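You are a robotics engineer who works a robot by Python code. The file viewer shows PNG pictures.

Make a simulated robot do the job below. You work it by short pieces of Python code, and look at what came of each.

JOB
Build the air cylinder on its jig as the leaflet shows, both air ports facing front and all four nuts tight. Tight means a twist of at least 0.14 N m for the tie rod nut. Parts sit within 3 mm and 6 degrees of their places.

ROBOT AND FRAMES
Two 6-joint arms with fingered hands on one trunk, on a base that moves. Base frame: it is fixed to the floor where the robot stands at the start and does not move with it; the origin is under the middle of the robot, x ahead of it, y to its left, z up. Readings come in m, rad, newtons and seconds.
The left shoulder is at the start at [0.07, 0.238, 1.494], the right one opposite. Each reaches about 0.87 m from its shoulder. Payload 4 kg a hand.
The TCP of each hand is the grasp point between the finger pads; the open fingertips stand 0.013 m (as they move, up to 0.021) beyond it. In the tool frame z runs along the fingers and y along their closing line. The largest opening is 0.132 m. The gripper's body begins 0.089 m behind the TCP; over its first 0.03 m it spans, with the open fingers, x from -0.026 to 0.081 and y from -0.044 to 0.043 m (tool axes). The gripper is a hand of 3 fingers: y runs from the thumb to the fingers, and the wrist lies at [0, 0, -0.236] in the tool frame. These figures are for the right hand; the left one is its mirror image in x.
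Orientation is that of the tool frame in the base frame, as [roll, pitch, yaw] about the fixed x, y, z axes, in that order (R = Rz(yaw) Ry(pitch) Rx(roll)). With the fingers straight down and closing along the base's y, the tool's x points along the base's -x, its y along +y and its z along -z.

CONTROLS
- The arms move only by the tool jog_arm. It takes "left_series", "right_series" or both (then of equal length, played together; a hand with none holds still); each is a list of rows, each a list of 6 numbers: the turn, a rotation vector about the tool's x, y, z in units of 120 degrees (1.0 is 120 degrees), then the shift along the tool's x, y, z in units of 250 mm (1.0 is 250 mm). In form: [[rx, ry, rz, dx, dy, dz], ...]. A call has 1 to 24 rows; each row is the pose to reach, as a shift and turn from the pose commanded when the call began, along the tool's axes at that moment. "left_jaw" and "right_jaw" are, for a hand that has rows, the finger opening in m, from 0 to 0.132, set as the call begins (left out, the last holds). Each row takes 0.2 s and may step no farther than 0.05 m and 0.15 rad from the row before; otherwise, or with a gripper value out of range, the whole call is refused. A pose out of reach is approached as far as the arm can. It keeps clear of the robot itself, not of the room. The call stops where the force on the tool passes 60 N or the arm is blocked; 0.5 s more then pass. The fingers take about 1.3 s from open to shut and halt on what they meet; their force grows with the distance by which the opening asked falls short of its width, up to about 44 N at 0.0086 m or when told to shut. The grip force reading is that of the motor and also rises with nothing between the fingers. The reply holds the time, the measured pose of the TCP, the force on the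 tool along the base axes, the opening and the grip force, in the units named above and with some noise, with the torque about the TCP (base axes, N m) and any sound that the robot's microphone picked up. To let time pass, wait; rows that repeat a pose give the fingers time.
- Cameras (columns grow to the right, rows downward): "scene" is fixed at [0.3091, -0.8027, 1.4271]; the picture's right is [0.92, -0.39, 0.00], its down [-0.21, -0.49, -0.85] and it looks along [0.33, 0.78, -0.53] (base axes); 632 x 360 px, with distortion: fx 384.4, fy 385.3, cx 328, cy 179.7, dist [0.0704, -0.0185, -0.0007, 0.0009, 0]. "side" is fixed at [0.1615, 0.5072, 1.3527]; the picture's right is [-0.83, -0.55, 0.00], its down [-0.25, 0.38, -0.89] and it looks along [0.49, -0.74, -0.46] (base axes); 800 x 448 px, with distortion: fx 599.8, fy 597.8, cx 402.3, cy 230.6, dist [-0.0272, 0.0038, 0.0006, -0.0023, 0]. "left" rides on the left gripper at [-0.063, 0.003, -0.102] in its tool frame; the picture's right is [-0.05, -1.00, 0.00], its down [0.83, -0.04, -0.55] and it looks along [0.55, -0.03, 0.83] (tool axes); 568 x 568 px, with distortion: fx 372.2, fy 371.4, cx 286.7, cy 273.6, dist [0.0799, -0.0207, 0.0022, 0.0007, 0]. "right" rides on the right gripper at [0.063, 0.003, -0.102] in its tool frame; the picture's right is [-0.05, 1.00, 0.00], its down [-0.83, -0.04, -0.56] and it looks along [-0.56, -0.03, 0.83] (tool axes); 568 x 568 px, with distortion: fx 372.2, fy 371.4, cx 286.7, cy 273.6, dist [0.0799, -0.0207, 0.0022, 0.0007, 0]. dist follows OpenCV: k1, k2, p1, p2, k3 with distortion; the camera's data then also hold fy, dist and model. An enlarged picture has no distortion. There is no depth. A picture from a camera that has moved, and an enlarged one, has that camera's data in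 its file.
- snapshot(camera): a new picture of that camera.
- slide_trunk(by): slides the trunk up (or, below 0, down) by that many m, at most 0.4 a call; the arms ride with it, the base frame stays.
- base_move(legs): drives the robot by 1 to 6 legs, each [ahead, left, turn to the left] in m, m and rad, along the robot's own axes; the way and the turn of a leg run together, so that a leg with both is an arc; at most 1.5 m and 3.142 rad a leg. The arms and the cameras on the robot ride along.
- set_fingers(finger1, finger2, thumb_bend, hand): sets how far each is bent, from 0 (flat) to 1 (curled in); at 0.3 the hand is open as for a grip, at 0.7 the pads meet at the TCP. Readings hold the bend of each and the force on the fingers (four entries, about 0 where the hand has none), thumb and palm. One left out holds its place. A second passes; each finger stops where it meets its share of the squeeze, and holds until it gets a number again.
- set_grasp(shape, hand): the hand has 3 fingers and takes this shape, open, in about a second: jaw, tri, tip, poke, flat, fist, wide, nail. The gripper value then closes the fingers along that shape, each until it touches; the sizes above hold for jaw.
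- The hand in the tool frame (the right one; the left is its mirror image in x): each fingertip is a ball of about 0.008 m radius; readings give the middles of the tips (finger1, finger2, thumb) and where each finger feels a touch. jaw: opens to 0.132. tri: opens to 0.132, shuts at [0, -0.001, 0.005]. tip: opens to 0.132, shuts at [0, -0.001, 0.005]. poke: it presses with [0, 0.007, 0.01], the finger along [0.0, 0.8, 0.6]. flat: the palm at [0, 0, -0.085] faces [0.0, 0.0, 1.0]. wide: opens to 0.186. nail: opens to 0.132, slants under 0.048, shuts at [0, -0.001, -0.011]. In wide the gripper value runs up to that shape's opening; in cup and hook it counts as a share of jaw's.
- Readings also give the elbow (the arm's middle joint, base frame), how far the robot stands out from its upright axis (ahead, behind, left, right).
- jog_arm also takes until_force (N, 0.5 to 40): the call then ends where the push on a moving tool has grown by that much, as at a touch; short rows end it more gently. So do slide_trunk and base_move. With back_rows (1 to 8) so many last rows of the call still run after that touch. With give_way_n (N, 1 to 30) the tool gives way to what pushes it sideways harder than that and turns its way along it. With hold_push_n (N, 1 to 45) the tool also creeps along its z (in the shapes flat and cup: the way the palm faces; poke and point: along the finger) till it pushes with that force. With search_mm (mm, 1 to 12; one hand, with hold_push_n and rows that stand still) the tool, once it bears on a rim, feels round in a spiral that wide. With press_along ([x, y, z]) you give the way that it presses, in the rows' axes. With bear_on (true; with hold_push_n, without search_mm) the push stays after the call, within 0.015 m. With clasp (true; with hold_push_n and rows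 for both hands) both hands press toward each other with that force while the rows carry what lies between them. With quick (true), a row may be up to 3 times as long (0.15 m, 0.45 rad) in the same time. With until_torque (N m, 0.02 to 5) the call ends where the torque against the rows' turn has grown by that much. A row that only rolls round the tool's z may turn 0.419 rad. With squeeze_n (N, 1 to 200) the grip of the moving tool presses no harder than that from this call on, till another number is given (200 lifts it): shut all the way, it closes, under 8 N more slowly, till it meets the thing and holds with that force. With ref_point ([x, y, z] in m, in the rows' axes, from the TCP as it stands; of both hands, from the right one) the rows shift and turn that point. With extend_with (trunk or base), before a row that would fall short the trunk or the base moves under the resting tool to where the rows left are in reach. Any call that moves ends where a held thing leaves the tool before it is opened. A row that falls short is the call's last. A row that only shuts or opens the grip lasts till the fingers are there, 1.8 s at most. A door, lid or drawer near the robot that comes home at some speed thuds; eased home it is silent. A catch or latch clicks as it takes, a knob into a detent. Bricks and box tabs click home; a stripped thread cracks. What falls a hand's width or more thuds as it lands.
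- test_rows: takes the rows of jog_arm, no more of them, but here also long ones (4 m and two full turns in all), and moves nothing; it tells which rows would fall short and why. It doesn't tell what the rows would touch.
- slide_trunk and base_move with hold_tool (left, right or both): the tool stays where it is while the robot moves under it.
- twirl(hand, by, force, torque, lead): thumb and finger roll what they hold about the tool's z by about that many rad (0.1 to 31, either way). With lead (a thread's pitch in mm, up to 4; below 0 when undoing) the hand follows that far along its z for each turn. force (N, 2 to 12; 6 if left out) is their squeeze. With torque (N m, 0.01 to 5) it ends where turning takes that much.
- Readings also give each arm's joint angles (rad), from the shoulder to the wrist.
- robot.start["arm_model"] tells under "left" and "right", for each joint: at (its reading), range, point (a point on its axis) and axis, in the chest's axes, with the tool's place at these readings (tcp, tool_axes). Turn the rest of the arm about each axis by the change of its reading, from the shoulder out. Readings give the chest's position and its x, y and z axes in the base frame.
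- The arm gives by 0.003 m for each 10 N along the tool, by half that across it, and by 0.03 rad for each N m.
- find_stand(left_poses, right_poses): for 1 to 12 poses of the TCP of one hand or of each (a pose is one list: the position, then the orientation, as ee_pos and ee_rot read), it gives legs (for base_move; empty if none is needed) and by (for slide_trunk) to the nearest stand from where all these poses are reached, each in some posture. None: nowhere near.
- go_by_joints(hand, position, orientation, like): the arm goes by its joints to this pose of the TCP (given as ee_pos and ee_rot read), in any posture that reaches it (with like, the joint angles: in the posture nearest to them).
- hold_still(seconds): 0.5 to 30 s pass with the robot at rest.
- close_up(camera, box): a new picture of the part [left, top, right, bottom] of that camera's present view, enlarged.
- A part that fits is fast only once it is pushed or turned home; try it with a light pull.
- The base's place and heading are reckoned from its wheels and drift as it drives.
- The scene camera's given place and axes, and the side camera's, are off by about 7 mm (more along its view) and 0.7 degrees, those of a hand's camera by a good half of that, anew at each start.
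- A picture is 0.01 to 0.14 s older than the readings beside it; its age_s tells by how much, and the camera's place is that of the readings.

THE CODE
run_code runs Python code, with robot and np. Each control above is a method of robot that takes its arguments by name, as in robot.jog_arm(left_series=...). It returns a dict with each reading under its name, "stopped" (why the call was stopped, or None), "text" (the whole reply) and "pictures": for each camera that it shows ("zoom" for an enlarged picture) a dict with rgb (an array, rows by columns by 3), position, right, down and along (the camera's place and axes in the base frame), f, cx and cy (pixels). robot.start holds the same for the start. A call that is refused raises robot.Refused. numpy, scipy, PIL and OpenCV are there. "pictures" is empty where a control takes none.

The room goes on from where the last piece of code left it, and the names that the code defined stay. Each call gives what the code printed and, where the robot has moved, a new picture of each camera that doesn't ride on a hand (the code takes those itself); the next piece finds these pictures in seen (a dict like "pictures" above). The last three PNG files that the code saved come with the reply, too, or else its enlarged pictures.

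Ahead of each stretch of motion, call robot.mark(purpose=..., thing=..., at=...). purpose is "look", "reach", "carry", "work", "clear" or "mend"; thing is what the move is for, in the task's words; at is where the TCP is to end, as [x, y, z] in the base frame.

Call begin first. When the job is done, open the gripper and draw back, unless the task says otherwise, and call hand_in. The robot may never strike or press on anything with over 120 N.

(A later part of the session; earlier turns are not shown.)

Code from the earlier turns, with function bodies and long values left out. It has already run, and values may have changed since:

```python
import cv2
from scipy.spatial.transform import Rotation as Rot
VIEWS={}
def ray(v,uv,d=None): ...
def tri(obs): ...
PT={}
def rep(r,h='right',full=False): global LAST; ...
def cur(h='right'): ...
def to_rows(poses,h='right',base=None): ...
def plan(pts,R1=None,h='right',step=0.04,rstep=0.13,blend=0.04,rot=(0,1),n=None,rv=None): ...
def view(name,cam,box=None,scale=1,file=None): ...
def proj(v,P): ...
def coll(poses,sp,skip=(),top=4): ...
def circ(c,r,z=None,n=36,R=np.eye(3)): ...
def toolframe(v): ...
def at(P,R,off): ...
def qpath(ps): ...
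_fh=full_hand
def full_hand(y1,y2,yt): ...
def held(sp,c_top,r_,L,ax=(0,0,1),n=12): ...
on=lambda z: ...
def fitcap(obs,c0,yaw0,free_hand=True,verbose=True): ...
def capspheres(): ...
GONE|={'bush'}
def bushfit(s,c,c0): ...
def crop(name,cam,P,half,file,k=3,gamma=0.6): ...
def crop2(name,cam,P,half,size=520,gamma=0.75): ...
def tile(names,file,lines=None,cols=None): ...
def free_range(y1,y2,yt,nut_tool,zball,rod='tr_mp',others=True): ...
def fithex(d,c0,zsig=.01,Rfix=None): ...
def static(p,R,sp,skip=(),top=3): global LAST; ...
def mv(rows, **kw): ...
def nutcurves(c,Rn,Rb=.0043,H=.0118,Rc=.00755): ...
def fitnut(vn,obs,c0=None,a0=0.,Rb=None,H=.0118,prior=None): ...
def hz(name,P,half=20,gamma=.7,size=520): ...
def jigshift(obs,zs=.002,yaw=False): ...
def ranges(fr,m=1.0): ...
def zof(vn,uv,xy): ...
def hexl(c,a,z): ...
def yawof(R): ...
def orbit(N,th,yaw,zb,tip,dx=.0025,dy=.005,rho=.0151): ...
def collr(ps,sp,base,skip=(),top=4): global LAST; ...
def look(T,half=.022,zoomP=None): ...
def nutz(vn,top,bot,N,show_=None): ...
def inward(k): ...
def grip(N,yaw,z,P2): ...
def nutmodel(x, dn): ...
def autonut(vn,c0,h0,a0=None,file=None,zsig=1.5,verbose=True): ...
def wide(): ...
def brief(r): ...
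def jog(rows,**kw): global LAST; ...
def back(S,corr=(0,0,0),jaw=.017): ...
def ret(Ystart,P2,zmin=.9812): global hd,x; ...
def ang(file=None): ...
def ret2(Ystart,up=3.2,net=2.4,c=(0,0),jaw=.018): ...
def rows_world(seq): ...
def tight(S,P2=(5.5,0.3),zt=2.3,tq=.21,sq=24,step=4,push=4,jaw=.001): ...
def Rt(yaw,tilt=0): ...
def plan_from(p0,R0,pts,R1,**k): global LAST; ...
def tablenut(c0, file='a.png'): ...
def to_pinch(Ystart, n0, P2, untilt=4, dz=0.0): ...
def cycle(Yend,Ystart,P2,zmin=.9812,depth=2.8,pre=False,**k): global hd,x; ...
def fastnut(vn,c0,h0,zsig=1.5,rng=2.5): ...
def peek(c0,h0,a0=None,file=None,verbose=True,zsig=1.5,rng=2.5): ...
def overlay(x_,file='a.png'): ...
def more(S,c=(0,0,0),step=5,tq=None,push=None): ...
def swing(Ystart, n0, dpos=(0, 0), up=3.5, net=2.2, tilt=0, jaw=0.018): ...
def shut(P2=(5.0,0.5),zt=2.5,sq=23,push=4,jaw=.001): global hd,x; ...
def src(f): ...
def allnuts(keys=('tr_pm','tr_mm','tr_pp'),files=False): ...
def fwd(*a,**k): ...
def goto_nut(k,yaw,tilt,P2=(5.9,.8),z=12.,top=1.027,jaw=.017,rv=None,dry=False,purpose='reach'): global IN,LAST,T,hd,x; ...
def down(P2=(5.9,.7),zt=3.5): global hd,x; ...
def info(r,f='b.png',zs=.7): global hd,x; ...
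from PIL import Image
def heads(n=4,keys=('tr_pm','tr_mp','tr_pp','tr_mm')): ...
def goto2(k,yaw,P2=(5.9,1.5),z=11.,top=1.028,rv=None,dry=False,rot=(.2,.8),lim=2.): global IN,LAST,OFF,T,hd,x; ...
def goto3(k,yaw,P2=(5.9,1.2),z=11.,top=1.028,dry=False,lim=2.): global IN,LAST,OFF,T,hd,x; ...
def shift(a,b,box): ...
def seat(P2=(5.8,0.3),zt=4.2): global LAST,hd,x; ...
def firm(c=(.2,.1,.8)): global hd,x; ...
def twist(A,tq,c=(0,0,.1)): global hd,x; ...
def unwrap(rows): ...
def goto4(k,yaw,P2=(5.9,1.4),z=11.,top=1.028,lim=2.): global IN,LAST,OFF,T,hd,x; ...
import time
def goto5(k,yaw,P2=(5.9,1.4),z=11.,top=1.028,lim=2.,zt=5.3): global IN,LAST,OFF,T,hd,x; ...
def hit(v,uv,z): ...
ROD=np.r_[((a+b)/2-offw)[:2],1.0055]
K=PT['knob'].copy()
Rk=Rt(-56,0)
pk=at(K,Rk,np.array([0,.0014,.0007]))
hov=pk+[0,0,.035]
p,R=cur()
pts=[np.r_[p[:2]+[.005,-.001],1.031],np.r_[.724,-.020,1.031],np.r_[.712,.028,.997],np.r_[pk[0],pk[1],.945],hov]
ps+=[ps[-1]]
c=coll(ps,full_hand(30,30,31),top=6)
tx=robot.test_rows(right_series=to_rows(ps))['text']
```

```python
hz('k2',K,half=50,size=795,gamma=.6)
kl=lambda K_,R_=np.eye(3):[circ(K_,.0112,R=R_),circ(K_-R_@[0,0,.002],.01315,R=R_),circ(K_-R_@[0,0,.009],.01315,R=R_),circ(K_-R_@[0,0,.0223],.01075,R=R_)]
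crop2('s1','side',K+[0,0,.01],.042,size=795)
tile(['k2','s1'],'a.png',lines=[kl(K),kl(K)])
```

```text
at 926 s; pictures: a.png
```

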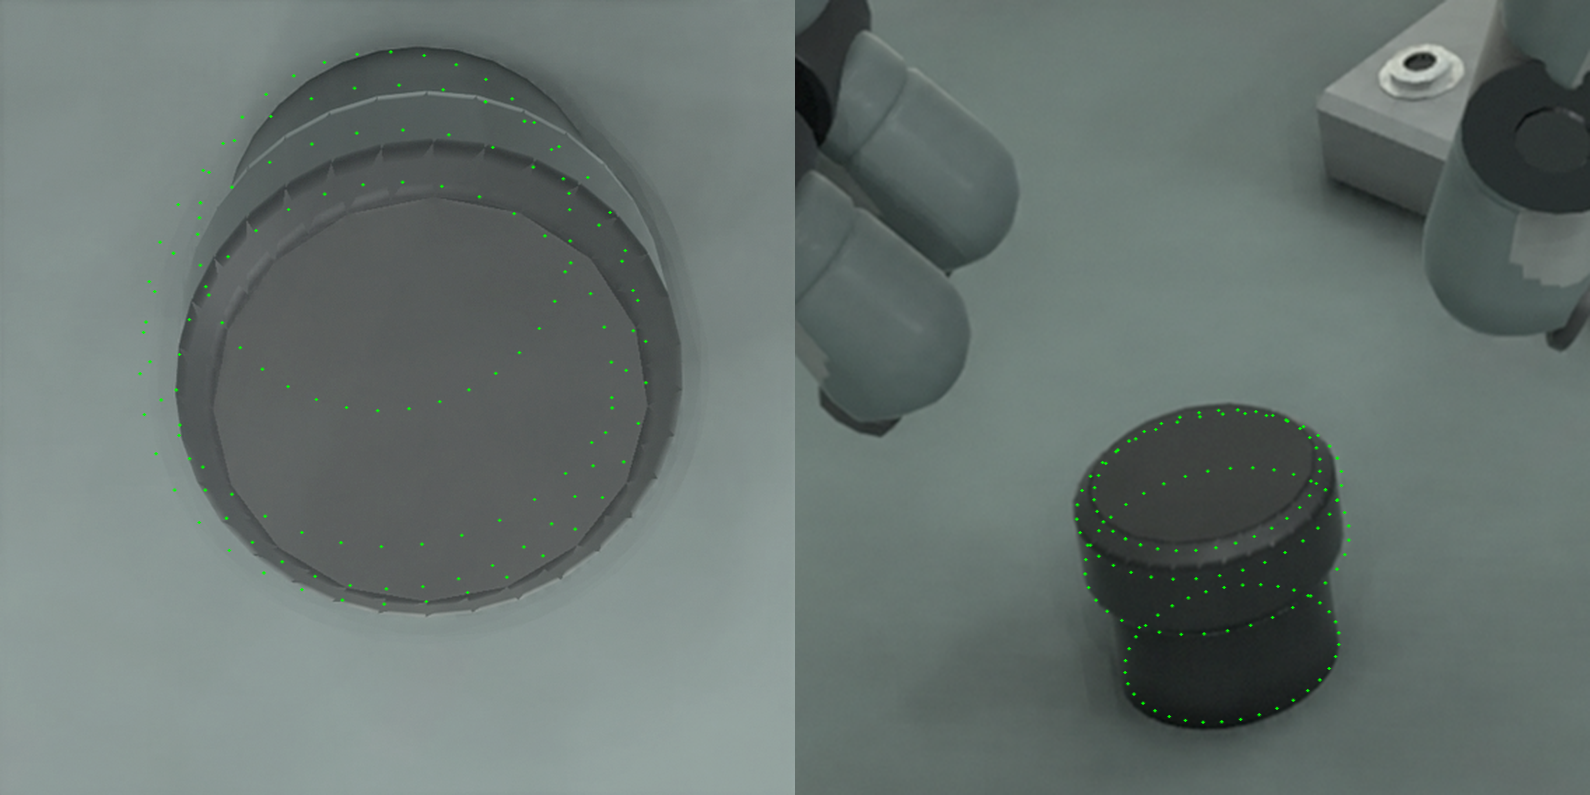

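```python
from scipy.optimize import least_squares
v=VIEWS['k2']; pT,RT_=toolframe(v)
top=[(434,197),(214,409),(647,406),(427,600),(274,257),(594,257),(578,545),(272,546)]
ch=[(176,390),(681,389),(427,614),(432,141),(247,221),(612,216),(598,548),(254,556)]
hb=[(427,93),(330,113),(524,111),(247,168),(605,165)]
sb=[(418,46),(330,68),(502,66),(262,127),(565,115)]
def res(a):
    c=np.array([a[0],a[1],.843]); out=[]
    for pts_,z,r_ in ((top,0,a[2]),(ch,a[3],a[4]),(hb,a[5],a[4]),(sb,.024,a[6])):
        for uv in pts_: out.append((np.linalg.norm(hit(v,uv,c[2]-z)[:2]-c[:2])-r_)*1000)
    return out
s_=least_squares(res,[K[0],K[1],.0112,.002,.0131,.01,.0107]); print(s_.x.round(5),np.abs(s_.fun).max())
Kc=np.array([s_.x[0],s_.x[1],.843]); KD=s_.x[2:]
kl=lambda K_,R_=np.eye(3):[circ(K_,KD[0],R=R_),circ(K_-R_@[0,0,KD[1]],KD[2],R=R_),circ(K_-R_@[0,0,KD[3]],KD[2],R=R_),circ(K_-R_@[0,0,.024],KD[4],R=R_)]
print('knob top in tool',(RT_.T@(Kc-pT)*1000).round(2), pT, cur()[0])
tile(['k2','s1'],'a.png',lines=[kl(Kc),kl(np.r_[K[:2],.843])])
```

```text
[0.6774 0.0872 0.0111 0.0021 0.013  0.0098 0.011 ] 0.14874361340941333
knob top in tool [-0.78  2.96 33.53] [0.6746 0.0862 0.8765] [0.6732 0.0844 0.8757]
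at 926 s; pictures: a.png
```

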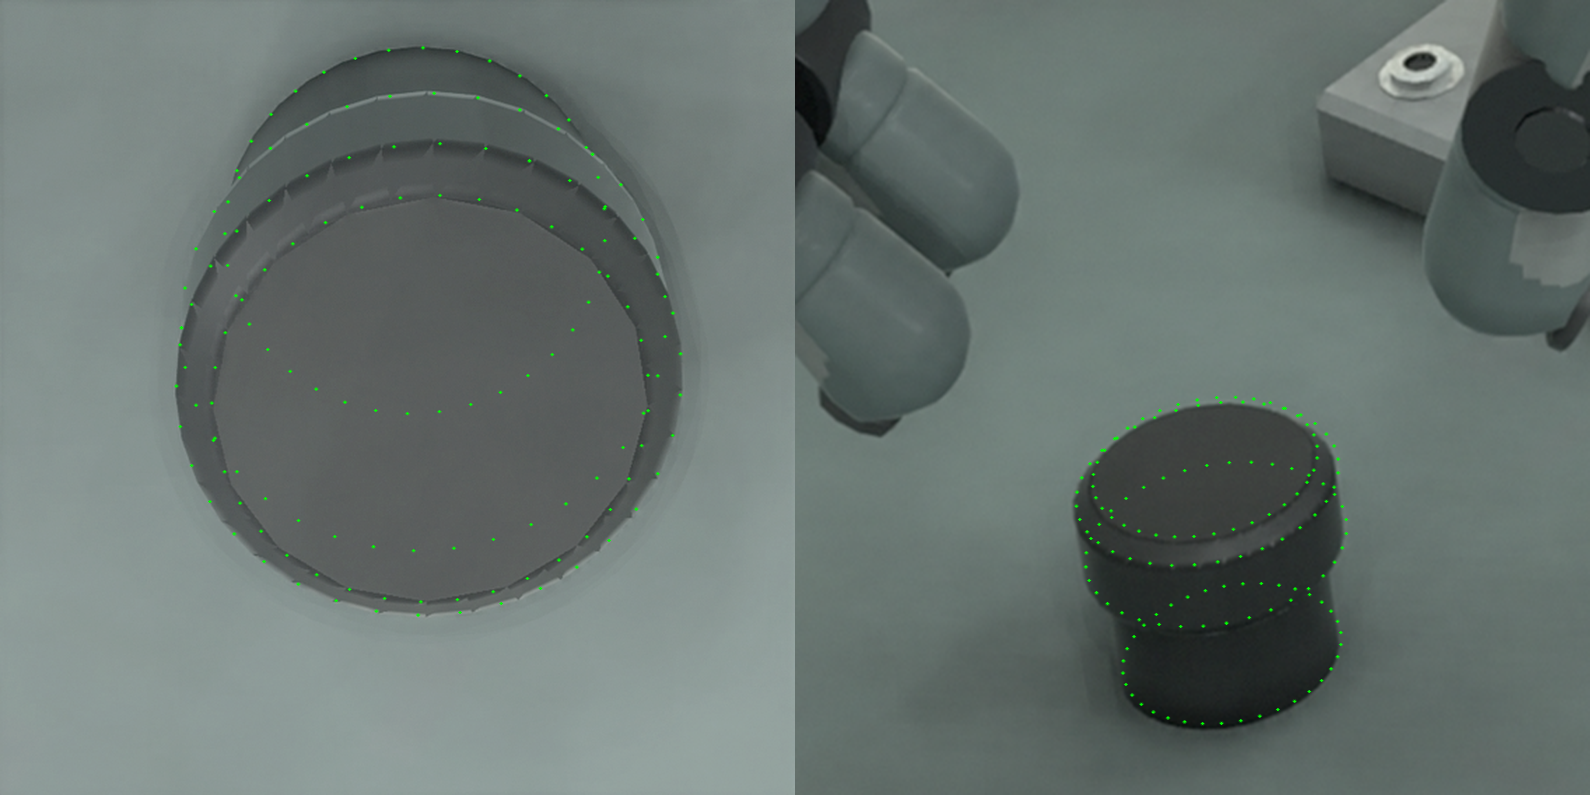

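```python
d=np.array([-.78,2.96-1.4,35.0])
r=jog([(0,0,0,d[0]*a,d[1]*a,d[2]*b) for a,b in ((.6,.3),(1,.7),(1,.93),(1,1))]); rep(r)
r=jog([(0,0,0,0,0,0)]*4,jaw=.010,squeeze_n=20); rep(r); print(r.get('right_touch'))
p,R=cur(); Kt=p+R@np.array([0,.0014,-.0015])
hz('k3',Kt+R@[0,0,.005],half=70,size=795,gamma=.6); crop2('s1','side',K,.035,size=795)
pT,RT_=toolframe(VIEWS['k3']); Kt=pT+RT_@np.array([0,.0014,-.0015])
tile(['k3','s1'],'a.png',lines=[kl(Kt),kl(np.r_[K[:2],.843])])
```

```text
stop: None | t 926.7 pos [0.6755, 0.085, 0.8404] rot [-3.14, -0.004, 2.166] F [-0.2, -1.2, 0.7] T [0.06, 0.01, 0.02] open 0.0417 gf 0.1
   bend [0.57, 0.57, 0.57] ff [0.1, 0.0, 0.0, 0.0, 0.0, 0.0] tips [[0.0116, 0.0285, 0.0067], [-0.0118, 0.0284, 0.0041], [-0.0005, -0.0315, 0.0034]] q [0.014, -0.026, 0.0, 1.491, -0.023, -1.504, -0.061]
    right joints allow a turn about the tool's z of : [2.967, -2.793]
stop: None | t 928.6 pos [0.6756, 0.085, 0.8405] rot [-3.14, -0.002, 2.166] F [0.2, 0.2, -0.7] T [-0.01, 0.02, -0.02] open 0.0198 gf 18.7
   bend [0.65, 0.65, 0.64] ff [7.6, 7.4, 0.0, 0.0, 15.0, 0.1] tips [[0.0126, 0.0161, 0.0052], [-0.0126, 0.0172, 0.0034], [0.0, -0.0162, 0.003]] q [0.014, -0.026, 0.0, 1.492, -0.023, -1.504, -0.061]
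    left_mean force : [0.09, 0.05, 0.03]
    right_mean force : [0.04, 0.03, -0.06]
    right_touch : [[0.0071, 0.0121, 0.0052], [-0.0081, 0.0126, 0.0041], [0.0003, -0.0108, 0.0028]]
    right joints allow a turn about the tool's z of : [2.967, -2.793]
[[0.0071, 0.0121, 0.0052], [-0.0081, 0.0126, 0.0041], [0.0003, -0.0108, 0.0028]]
at 929 s; pictures: scene, side, a.png
```

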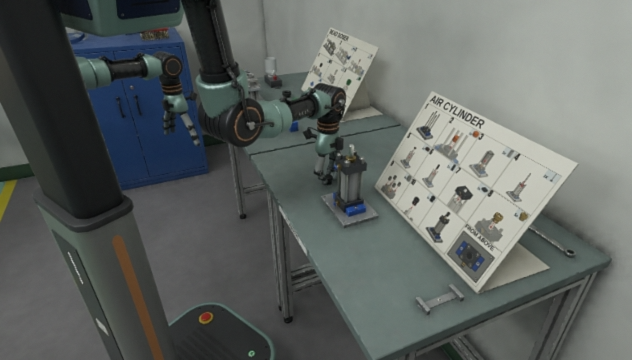

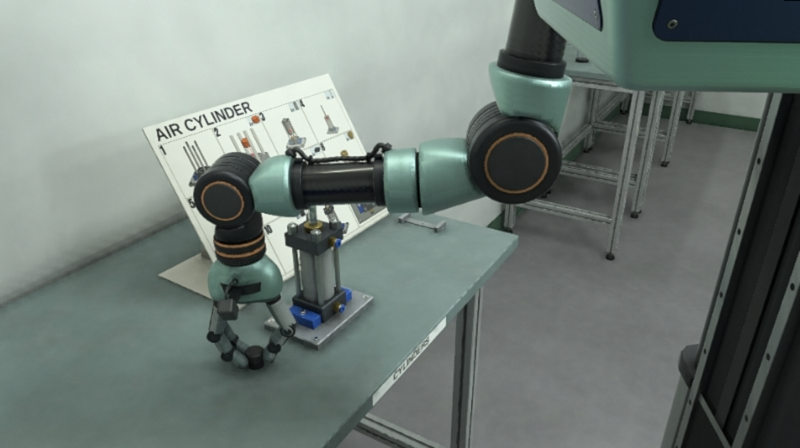

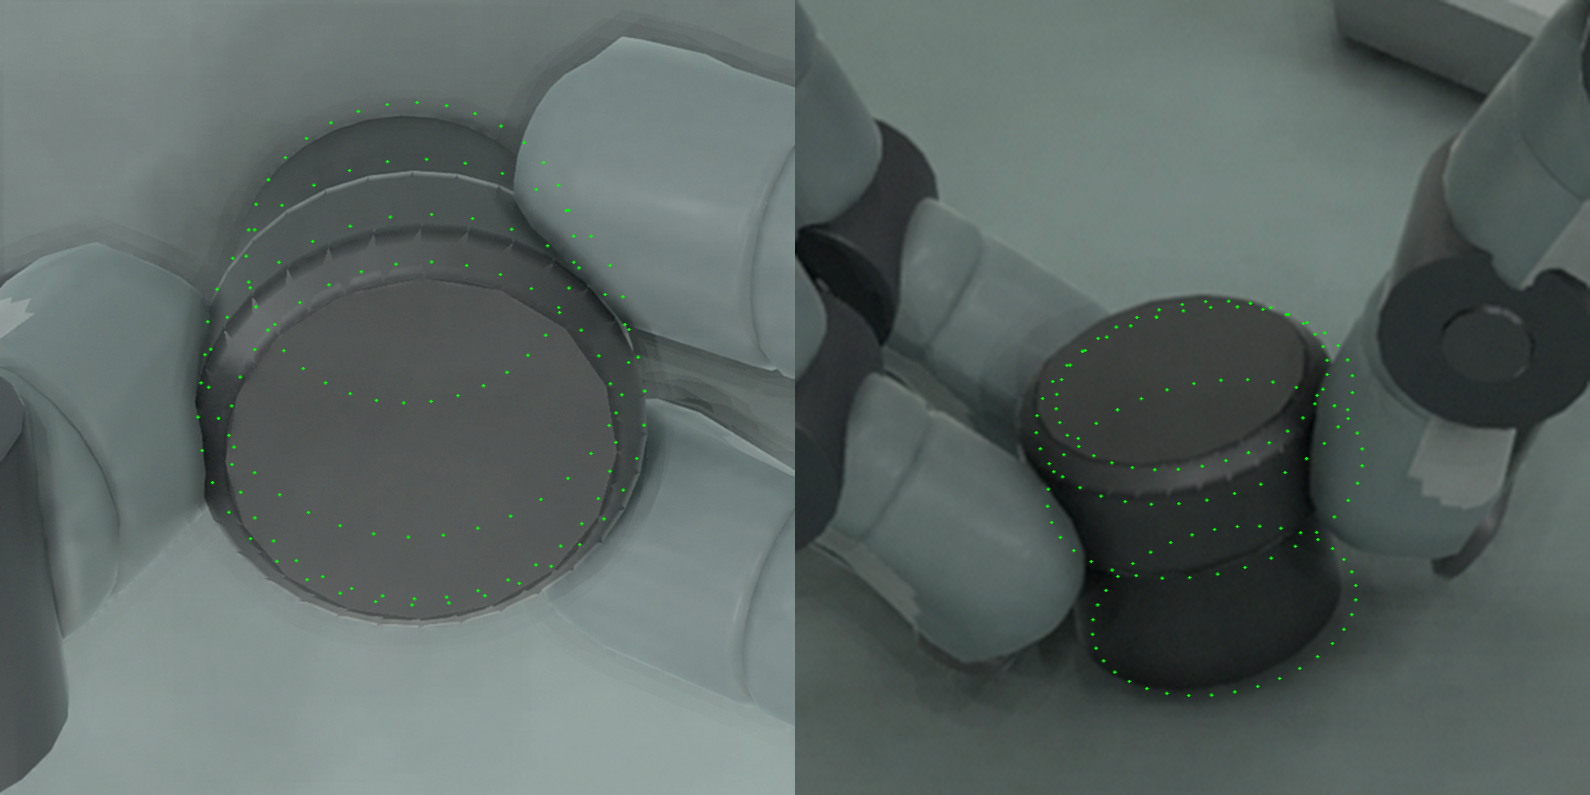

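```python
def fitknob(vn,x0,verbose=True):
    # x: top centre in tool (mm), tilt about tool x, y (deg)
    v=VIEWS[vn]; pT,RT_=toolframe(v); sc=v['scale']; I=np.asarray(v['rgb']).astype('float32').mean(2)
    def grads(s):
        B=cv2.GaussianBlur(I,(0,0),s); return cv2.Sobel(B,cv2.CV_32F,1,0)*s/8,cv2.Sobel(B,cv2.CV_32F,0,1)*s/8
    arcs=[(10.95,0,np.arange(-180,180,6)),(12.95,2.1,np.r_[np.arange(-70,35,4),np.arange(140,250,4)]),(12.95,9.9,np.arange(-60,25,2.5)),(10.95,24,np.arange(-65,30,2.5))]
    P0=np.vstack([np.c_[r_*np.cos(np.radians(a)),r_*np.sin(np.radians(a)),0*a+z] for r_,z,a in arcs]); T0=np.vstack([np.c_[-np.sin(np.radians(a)),np.cos(np.radians(a)),0*a] for r_,z,a in arcs])
    def pts(x_,P): return (P@Rot.from_rotvec(np.radians([x_[3],x_[4],0])).as_matrix().T+x_[:3])/1000@RT_.T+pT
    def sc_(x_,Gs):
        u=(proj(v,pts(x_,P0))+.5)/sc-.5; t=(proj(v,pts(x_,P0+.1*T0))+.5)/sc-.5-u; t/=np.linalg.norm(t,axis=1,keepdims=True)
        g=[cv2.remap(g_,u[None,:,0].astype('float32'),u[None,:,1].astype('float32'),cv2.INTER_LINEAR)[0] for g_ in Gs]
        return -np.sqrt(np.abs(g[0]*t[:,1]-g[1]*t[:,0])+.01).sum()
    from scipy.optimize import minimize
    x_=np.array(x0,float)
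    for s,st in ((8,.6),(4,.3),(2,.15),(1.3,.1)):
        Gs=grads(s); x_=minimize(sc_,x_,args=(Gs,),method='Nelder-Mead',options=dict(initial_simplex=np.vstack([x_,x_+np.diag([st,st,st,2*st,2*st])]),xatol=.005,fatol=.001)).x
    ax=Rot.from_rotvec(np.radians([x_[3],x_[4],0])).as_matrix()@[0,0,1]
    if verbose: print('knob top in tool',x_[:3].round(2),'tilt',x_[3:].round(2),'mouth',(x_[:3]+24*ax).round(2))
    return x_,pts(x_,P0)
xk,L_=fitknob('k3',[-1,1.3,-2,0,0]); tile(['k3'],'a.png',lines=[[L_]])
p,R=cur(); GONE.add('knob')
mouth=lambda x_:x_[:3]+24*(Rot.from_rotvec(np.radians([x_[3],x_[4],0])).as_matrix()@[0,0,1])
pr_=at(ROD+[0,0,.007],Rk,mouth(xk)/1000); print(pr_)
pts=[np.r_[p[:2],.95],np.r_[pr_[0],.035,.992],np.r_[pr_[0],-.002,1.014],np.r_[pr_[0],-.024,pr_[2]],pr_]
ps=plan(pts,Rk,blend=.02,step=.032); print(len(ps))
for q_,_ in ps: print(q_.round(4))
sp=held(full_hand(17,17,17),xk[:3]/1000,.012,.024)
coll(ps,sp,top=7); qpath(ps); print(robot.test_rows(right_series=to_rows(ps))['text'])
```

```text
knob top in tool [ 0.9   1.35 -5.73] tilt [1.61 2.79] mouth [ 2.07  0.68 18.24]
[ 0.6813 -0.0507  1.0307]
10
[0.6756 0.085  0.8533]
[0.6756 0.085  0.8789]
[0.6756 0.085  0.9109]
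[0.6758 0.0832 0.9427]
[0.678  0.0641 0.9675]
[0.6805 0.0395 0.9877]
[0.6813 0.0128 1.0052]
[ 0.6813 -0.0138  1.023 ]
[ 0.6813 -0.0379  1.0305]
[ 0.6813 -0.0507  1.0307]
clearance [('prodJ', (5.3, 'held', 8)), ('tr_pp', (24.5, 'held', 7)), ('nut_pp', (25.3, 'held', 7)), ('tr_mp', (26.7, 'th', 7)), ('nut_mp', (27.7, 'th', 7)), ('capJ', (32.1, 'held', 7)), ('bushJ', (33.7, 'held', 7))]
q min [-0.16 -0.03  0.    1.53 -0.03 -1.99 -0.07  0.  ] max [ 0.02  0.69  0.    2.15  0.72 -1.54  0.31  0.  ] max step [0.05 0.16 0.   0.1  0.18 0.1  0.1  0.  ]
every row is in reach
right fingertips at the last pose, as now bent (base frame): [[0.688, -0.032, 1.027], [0.702, -0.051, 1.028], [0.667, -0.06, 1.029]]
at 929 s; pictures: scene, side, a.png
```

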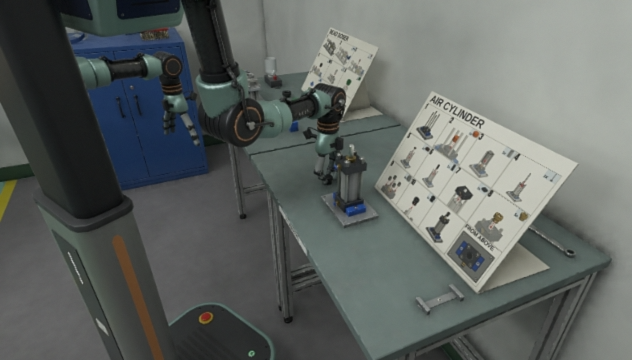

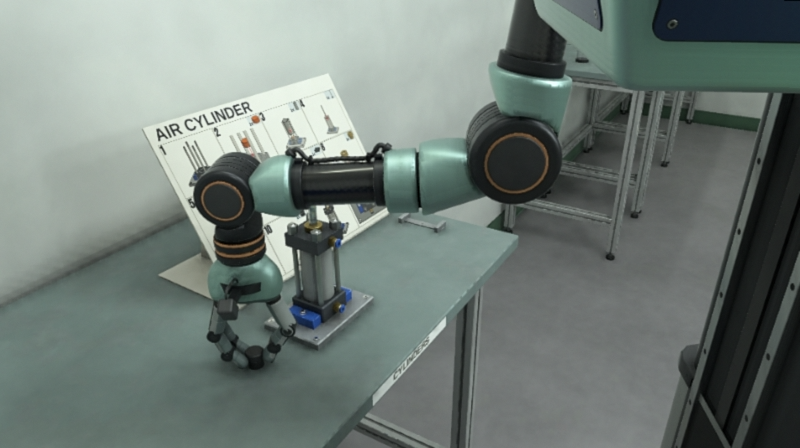

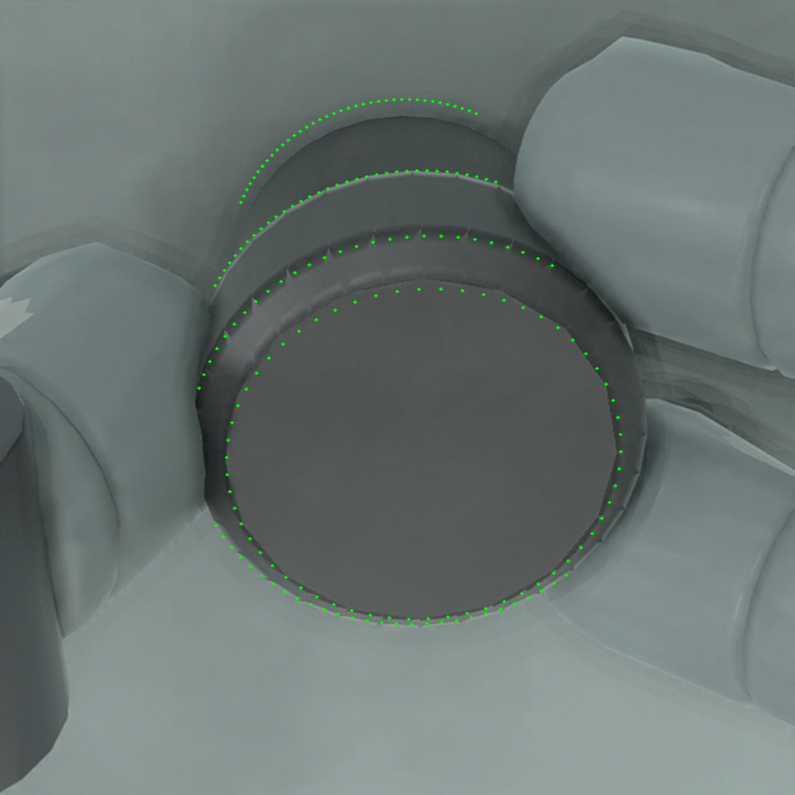

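```python
def pickfit(vn,sets,x0,zs=.7):
    v=VIEWS[vn]; pT,RT_=toolframe(v)
    def res(a):
        Q=Rot.from_rotvec(np.radians([a[3],a[4],0])).as_matrix(); out=[]
        for pts_,z,r_ in sets:
            for uv in pts_:
                c,w=ray(v,uv); c=Q.T@(RT_.T@(c-pT)*1000-a[:3]); w=Q.T@RT_.T@w; P=c+w*(z-c[2])/w[2]; out.append((np.hypot(P[0],P[1])-r_)/.08)
        return out+[(a[2]-x0[2])/zs]
    s=least_squares(res,np.array(x0,float)); x_=s.x
    print('top',x_[:3].round(2),'tilt',x_[3:].round(2),'mouth',mouth(x_).round(2),'rms',np.sqrt(np.mean(s.fun**2)).round(2)); return x_
def kpts(vn,x_):
    pT,RT_=toolframe(VIEWS[vn]); Q=Rot.from_rotvec(np.radians([x_[3],x_[4],0])).as_matrix(); a=np.radians(np.arange(0,360,8))
    return [(np.c_[r_*np.cos(a),r_*np.sin(a),0*a+z]@Q.T+x_[:3])/1000@RT_.T+pT for r_,z in ((11.1,0),(13,2.1),(13,9.8),(11,24))]
sets=[([(421,279),(226,461),(617,455),(420,617),(563,329),(607,383),(497,290)],0,11.1),([(420,231),(647,425),(420,626),(253,297),(553,266),(270,578),(570,572)],2.1,13.0),([(413,172),(326,189),(498,187),(252,240)],9.8,13.0),([(402,115),(330,131),(475,131),(270,172)],24,11.0)]
xk=pickfit('k3',sets,[-1,1.3,-2,0,0]); tile(['k3'],'a.png',lines=[kpts('k3',xk)])
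```

```text
top [ 0.01  1.29 -3.64] tilt [ 1.47 -0.22] mouth [-0.08  0.68 20.35] rms 1.2
at 929 s; pictures: a.png
```

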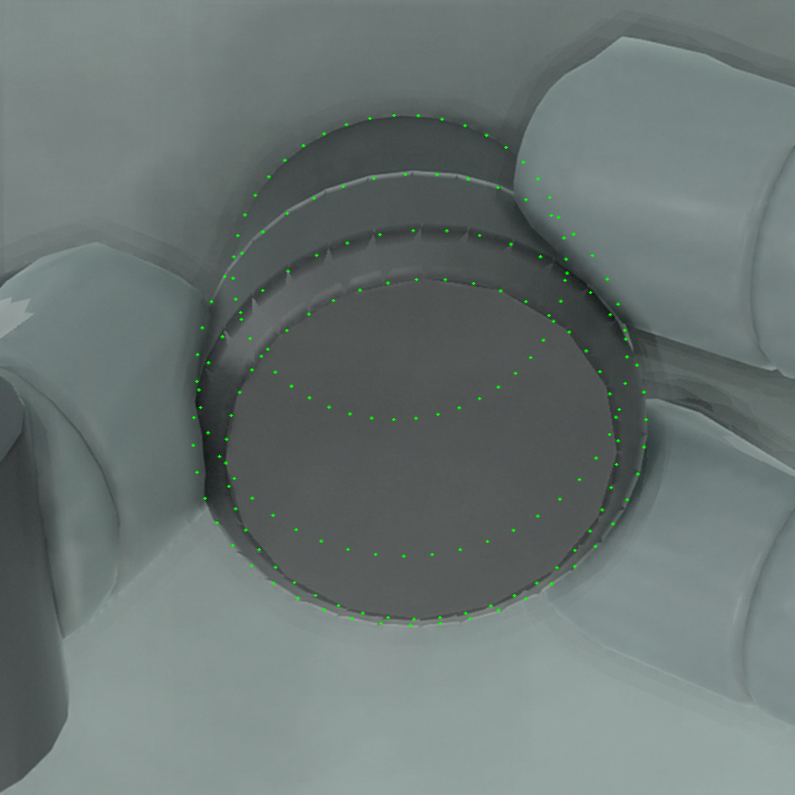

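```python
Qk=Rot.from_rotvec(np.radians([xk[3],xk[4],0])).as_matrix(); Rk2=Rk@Qk.T
pr_=at(ROD+[0,0,.0075],Rk2,mouth(xk)/1000); print(pr_)
pts=[np.r_[p[:2],.95],np.r_[pr_[0],.035,.992],np.r_[pr_[0],-.003,1.016],np.r_[pr_[0],-.022,pr_[2]],pr_]
ps=plan(pts,Rk2,blend=.015,step=.026); ps+=[ps[-1]]*2; print(len(ps))
sp=held(full_hand(17,17,17),xk[:3]/1000,.012,.024)
c=coll(ps,sp,top=5); qpath(ps); tx=robot.test_rows(right_series=to_rows(ps))['text']; print(tx)
if c>5 and 'every row is in reach' in tx:
    robot.mark(purpose='carry',thing='knob',at=[float(a) for a in pr_-[0,0,.019]])
    rep(robot.jog_arm(right_series=to_rows(ps)))
    time.sleep(.4)
    view('h1','right',None,1.4)
    p,R=cur(); hz('k4',p+R@np.array([0,.0014,.012]),half=85,size=795,gamma=.6)
    tile(['h1','k4'],'a.png',lines=[[],kpts('k4',xk)])
    crop2('s1','side',ROD+[0,0,.008],.03,size=795); crop2('c1','scene',ROD+[0,0,.008],.03,size=795); tile(['s1','c1'],'b.png')
```

```text
[ 0.6797 -0.0493  1.0333]
14
clearance [('prodJ', (5.6, 'held', 10)), ('nut_pp', (24.0, 'held', 8)), ('tr_pp', (24.1, 'held', 9)), ('nut_mp', (26.6, 'held', 8)), ('tr_mp', (26.7, 'held', 9))]
q min [-0.19 -0.03  0.    1.52 -0.03 -1.97 -0.07  0.  ] max [ 0.01  0.72  0.    2.17  0.73 -1.54  0.34  0.  ] max step [0.05 0.15 0.   0.09 0.15 0.08 0.09 0.  ]
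every row is in reach
right fingertips at the last pose, as now bent (base frame): [[0.686, -0.03, 1.03], [0.701, -0.05, 1.031], [0.666, -0.059, 1.031]]
stop: None | t 931.7 pos [0.6809, -0.0502, 1.0336] rot [3.117, -0.004, 2.164] F [0.0, -0.7, -0.4] T [0.04, -0.01, 0.01] open 0.0186 gf 20.1
   bend [0.65, 0.65, 0.65] ff [10.4, 10.1, 0.0, 0.1, 17.3, 0.1] tips [[0.0126, 0.0161, 0.0052], [-0.0118, 0.0164, 0.0051], [0.0, -0.0162, 0.003]] q [-0.185, 0.723, 0.0, 2.182, 0.737, -1.82, 0.34]
    left_mean force : [-0.39, 0.31, -0.25]
    right_mean force : [0.19, 0.15, 0.18]
    right_touch : [[0.008, 0.0113, 0.0053], [-0.0082, 0.0125, 0.0048], [0.0003, -0.0111, 0.0029]]
    right joints allow a turn about the tool's z of : [2.618, -3.316]
at 932 s; pictures: scene, side, a.png, b.png
```

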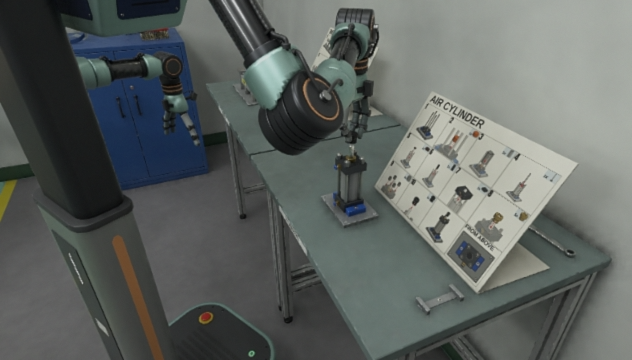

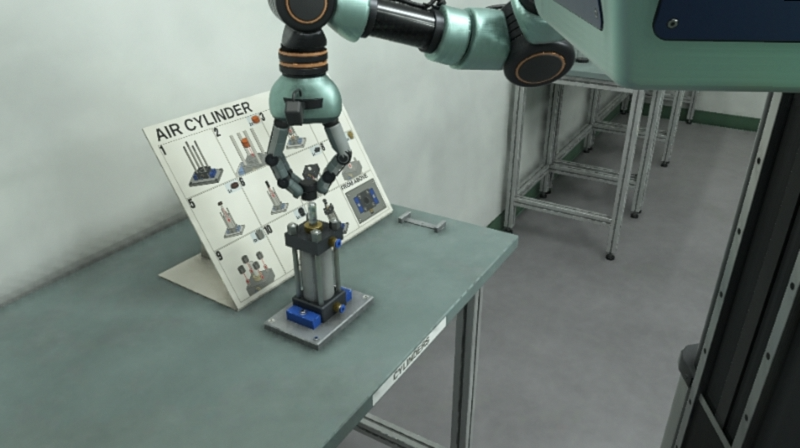

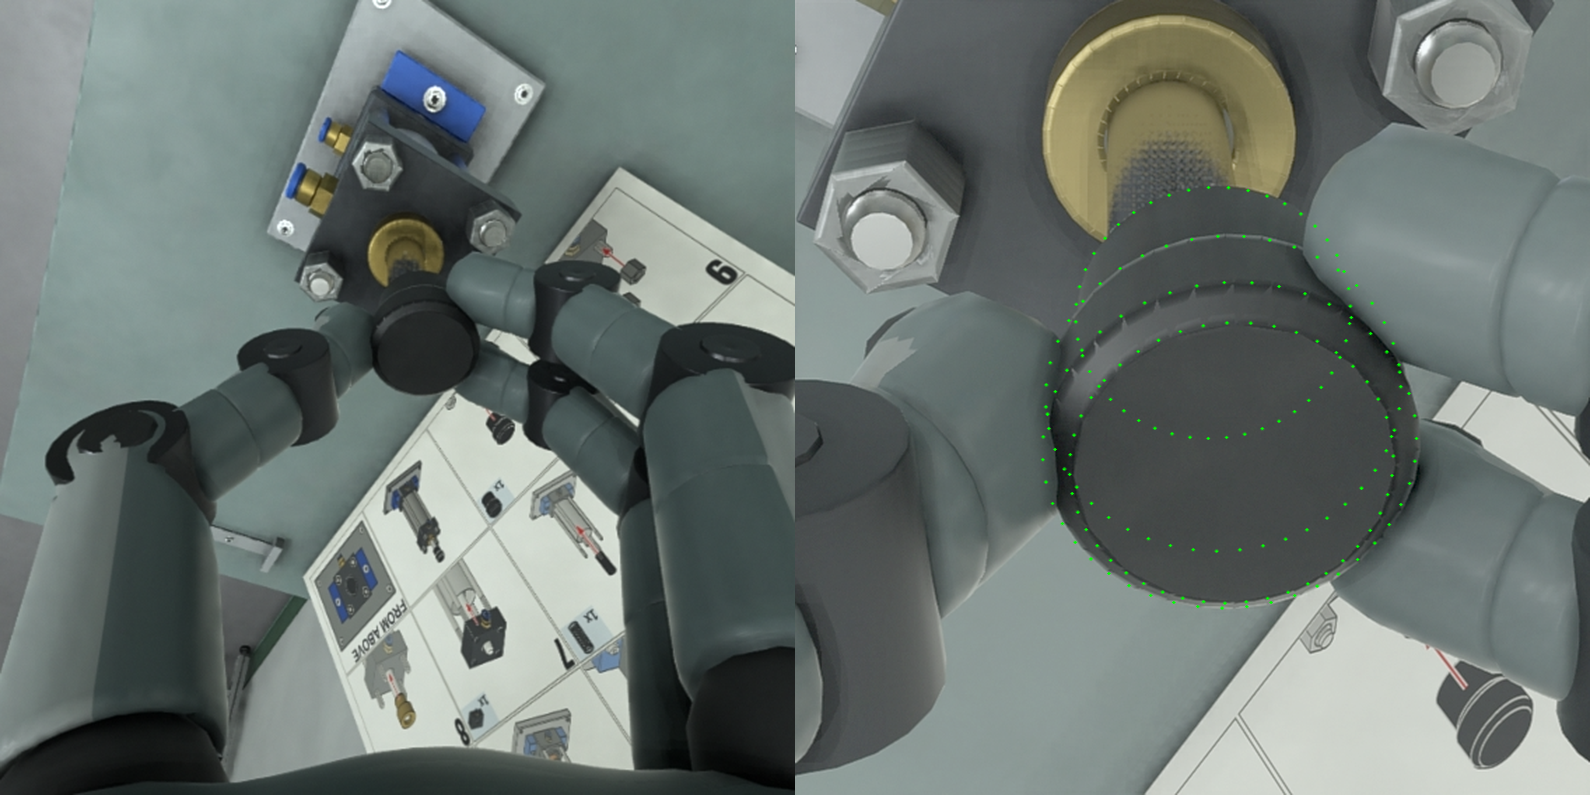

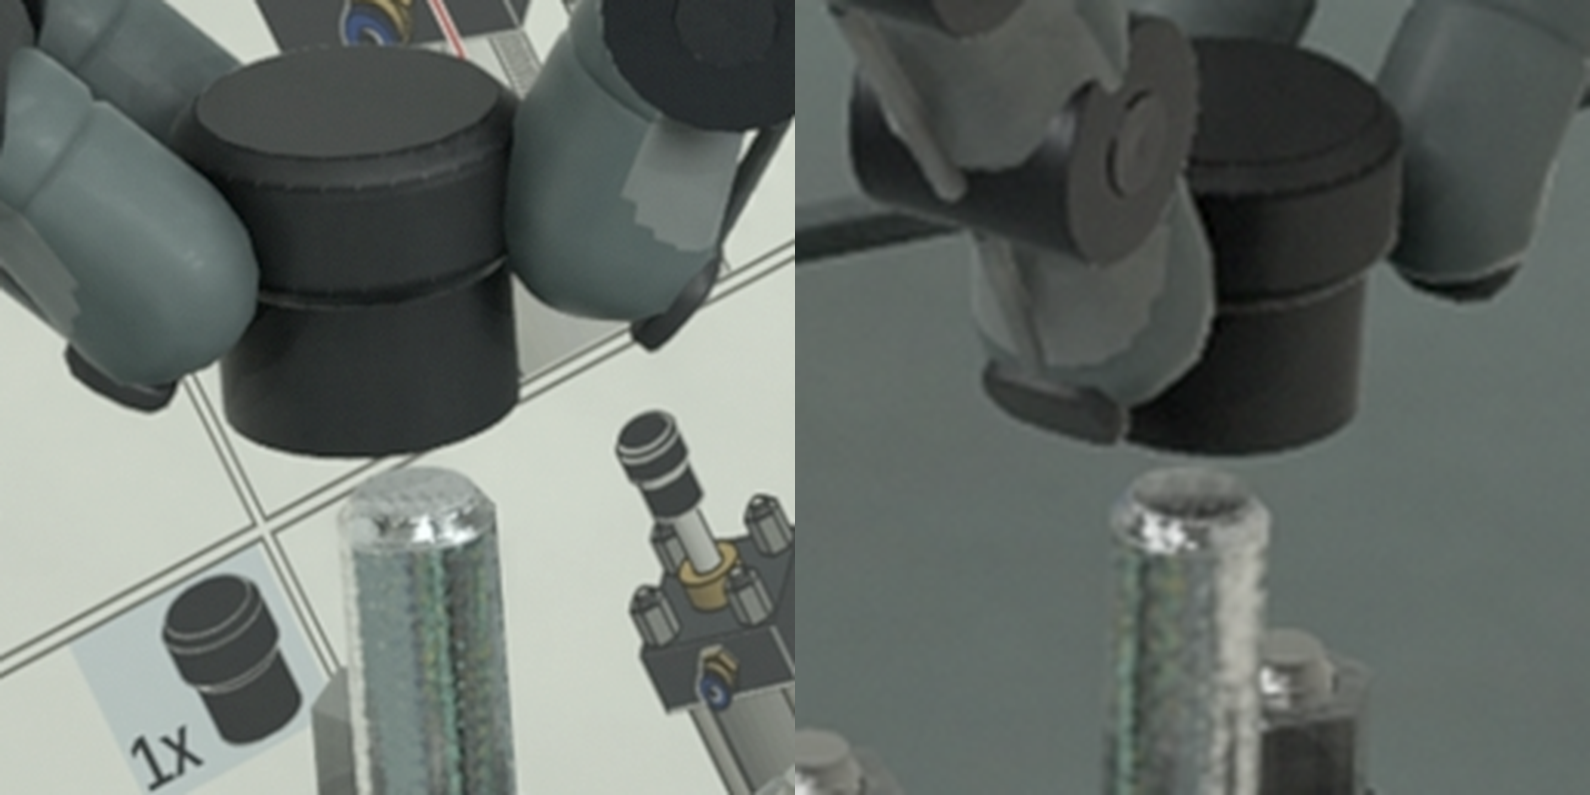

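```python
p,R=cur(); res_={}
for k in ('tr_mm','tr_pp','tr_mp'):
    c0=R.T@(PT[k]-[0,0,.0033]-p)*1000
    x_,h_=peek(c0+[0,-1.5,0],3.3,verbose=False,zsig=.7,rng=3.5); overlay(x_,k+'.png'); res_[k]=x_[:3]-c0; print(k,res_[k].round(2),round(h_,1),x_[4])
ims=[np.array(Image.open(k+'.png').convert('RGB').resize((500,500))) for k in res_]; Image.fromarray(np.hstack(ims)).save('b.png')
OFF=np.mean(list(res_.values()),0); rod_t=R.T@(ROD-p)*1000+OFF; print('rod top in tool',rod_t.round(2),'mouth',mouth(xk).round(2))
dn=R.T@[0,0,-1.]; d=rod_t-mouth(xk); H=d@dn; lat=d-H*dn; print('gap',H,'lateral (tool)',lat.round(2),'world',(R@lat).round(2))
# fixed cameras
vs,vc=VIEWS['s1'],VIEWS['c1']
rt=tri({'s1':(416,497),'c1':(1190-795,495)}); km=tri({'s1':(372,398),'c1':(1226-795,408)}); print(rt,km,((rt-km)*1000).round(2))
for n,uv,uk in (('s1',(416,497),(372,398)),('c1',(395,495),(431,408))):
    a=hit(VIEWS[n],uv,1.0055); b=hit(VIEWS[n],uk,1.0055+H/1000); print(n,((a-b)*1000).round(2))
crop2('s1','side',ROD+[0,0,.008],.03,size=795); crop2('c1','scene',ROD+[0,0,.008],.03,size=795); tile(['s1','c1'],'a.png')
```

```text
tr_mm [-1.06 -1.5  -0.15] 41.2 3.1800000000000006
tr_pp [-1.3  -1.46  0.08] 54.7 3.520000000000001
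tr_mp [-1.52 -1.47  0.75] 24.7 3.0600000000000005
rod top in tool [ 0.01 -1.47 28.34] mouth [-0.08  0.68 20.35]
gap 8.03527104675663 lateral (tool) [ 0.12 -1.95 -0.05] world [-1.69 -0.99 -0.  ]
[ 0.6802 -0.0487  1.0059] [ 0.6833 -0.0484  1.0129] [-3.1  -0.21 -7.01]
s1 [-2.35 -1.38 -8.04]
c1 [-1.56  2.34 -8.04]
at 932 s; pictures: tr_mp.png, b.png, a.png
```

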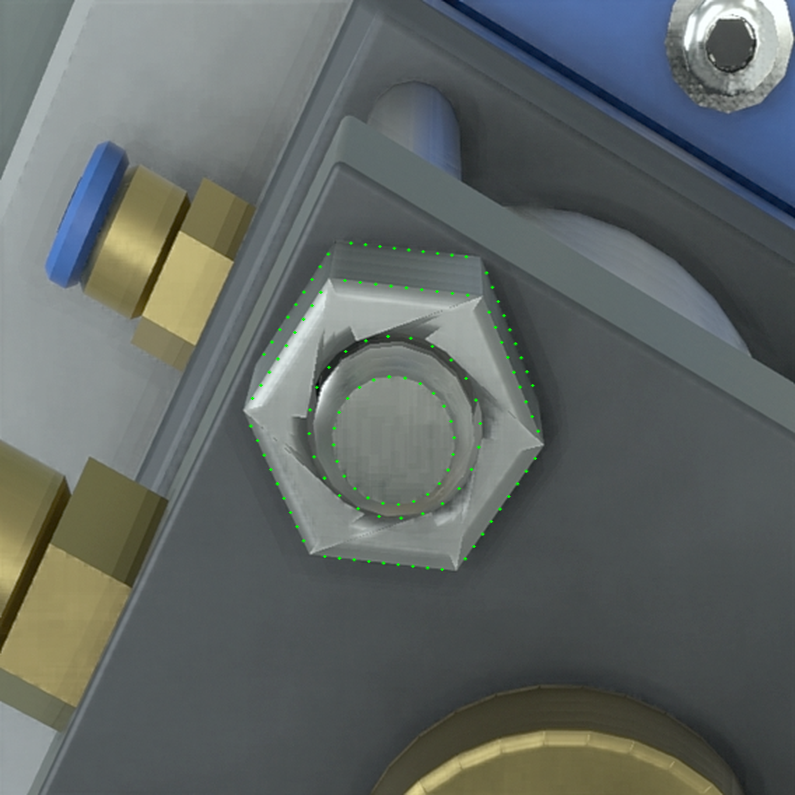

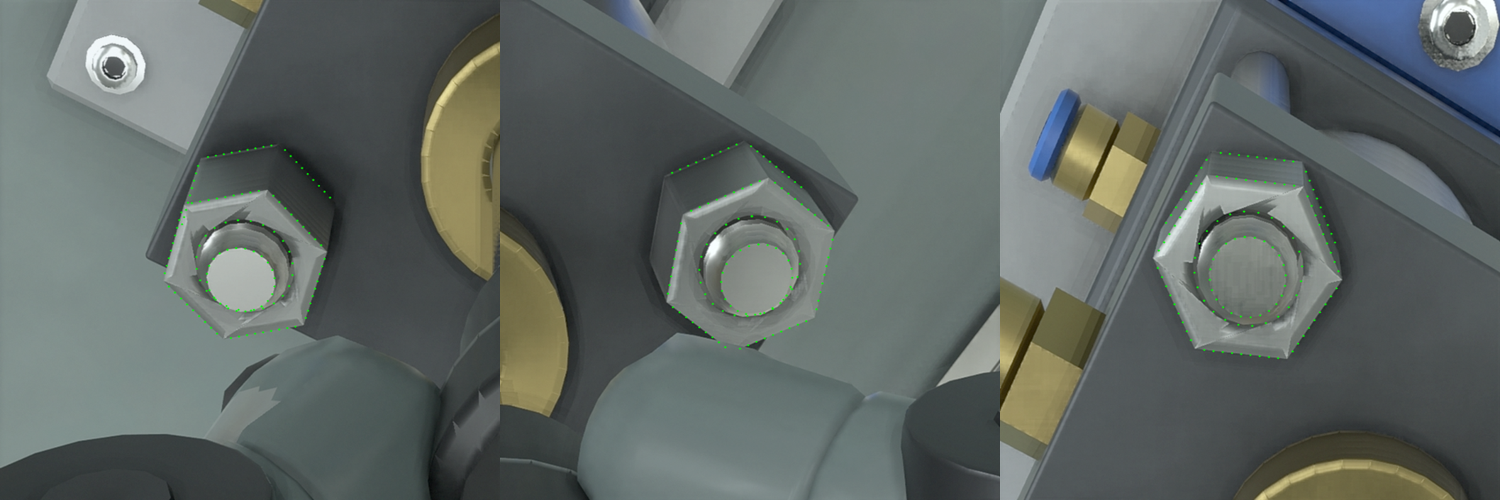

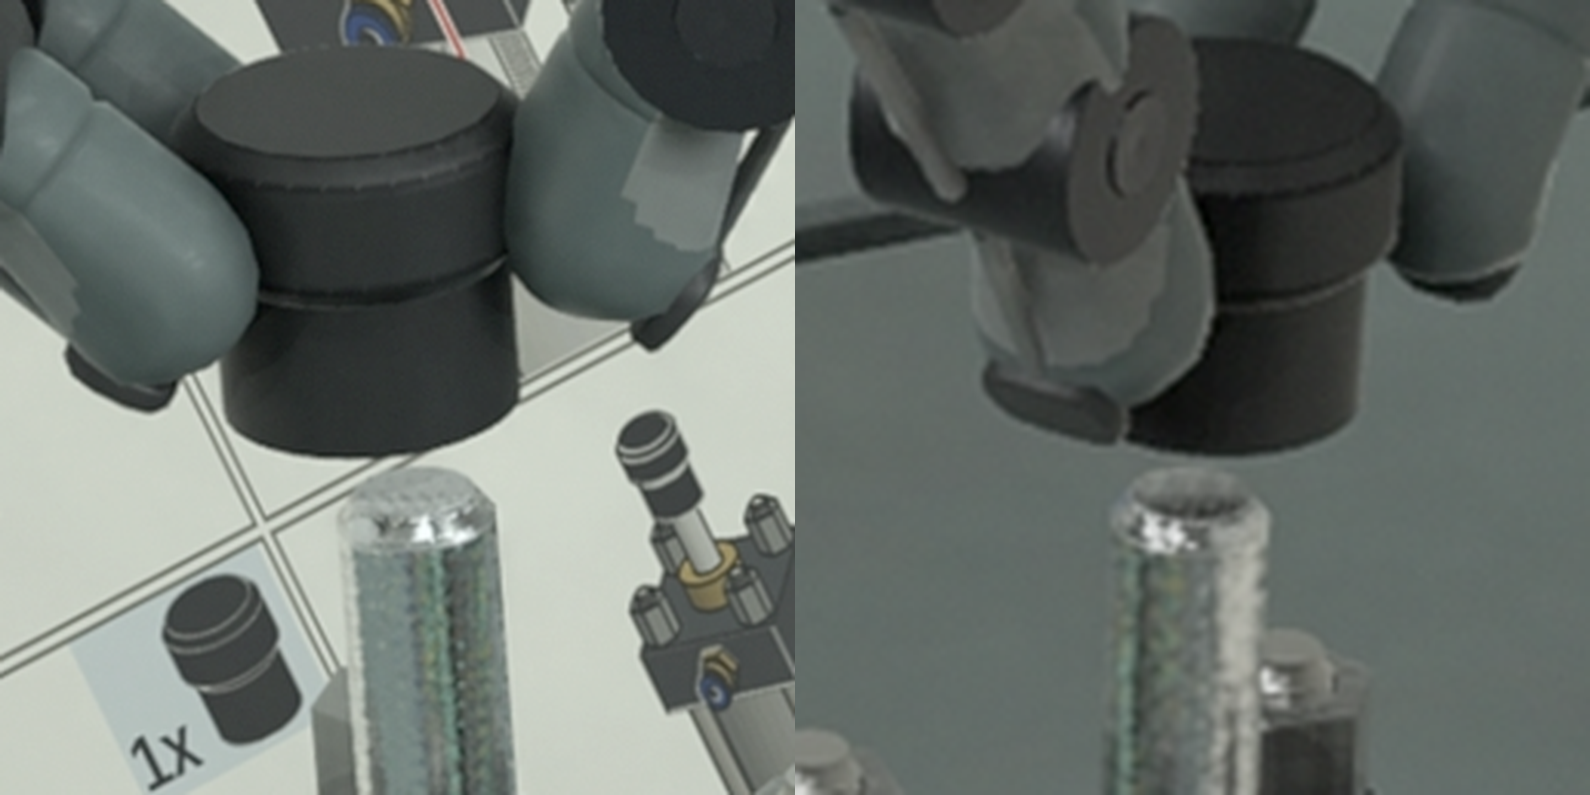

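```python
p,R=cur(); dW=np.array([-2.15,-1.28,0]); 
rows=[(0,0,0,*(R.T@(dW*a+[0,0,-b]))) for a,b in ((.7,2),(1,4.2),(1,5),(1,5))]
rep(jog(rows,until_force=3))
time.sleep(.3)
crop2('s1','side',ROD+[0,0,.008],.03,size=795); crop2('c1','scene',ROD+[0,0,.008],.03,size=795)
Lk=[circ(ROD-[0,0,.0015],.006),circ(ROD+[0,0,.0025],.011),circ(ROD+[0,0,.0025+.0142],.013),circ(ROD+[0,0,.0025+.024],.0111)]
tile(['s1','c1'],'a.png',lines=[Lk,Lk])
```

```text
stop: None | t 932.6 pos [0.6776, -0.0501, 1.0294] rot [3.117, -0.004, 2.164] F [0.3, -0.5, -1.0] T [0.0, -0.02, 0.02] open 0.0186 gf 19.7
   bend [0.65, 0.65, 0.65] ff [10.4, 10.1, 0.0, 0.1, 17.3, 0.1] tips [[0.0126, 0.0161, 0.0052], [-0.0118, 0.0164, 0.0051], [0.0, -0.0162, 0.003]] q [-0.201, 0.721, 0.0, 2.182, 0.728, -1.808, 0.337]
    right_touch : [[0.0082, 0.0117, 0.0049], [-0.0079, 0.013, 0.0051], [0.0002, -0.0103, 0.0023]]
    right joints allow a turn about the tool's z of : [2.618, -3.316]
at 933 s; pictures: scene, side, a.png
```

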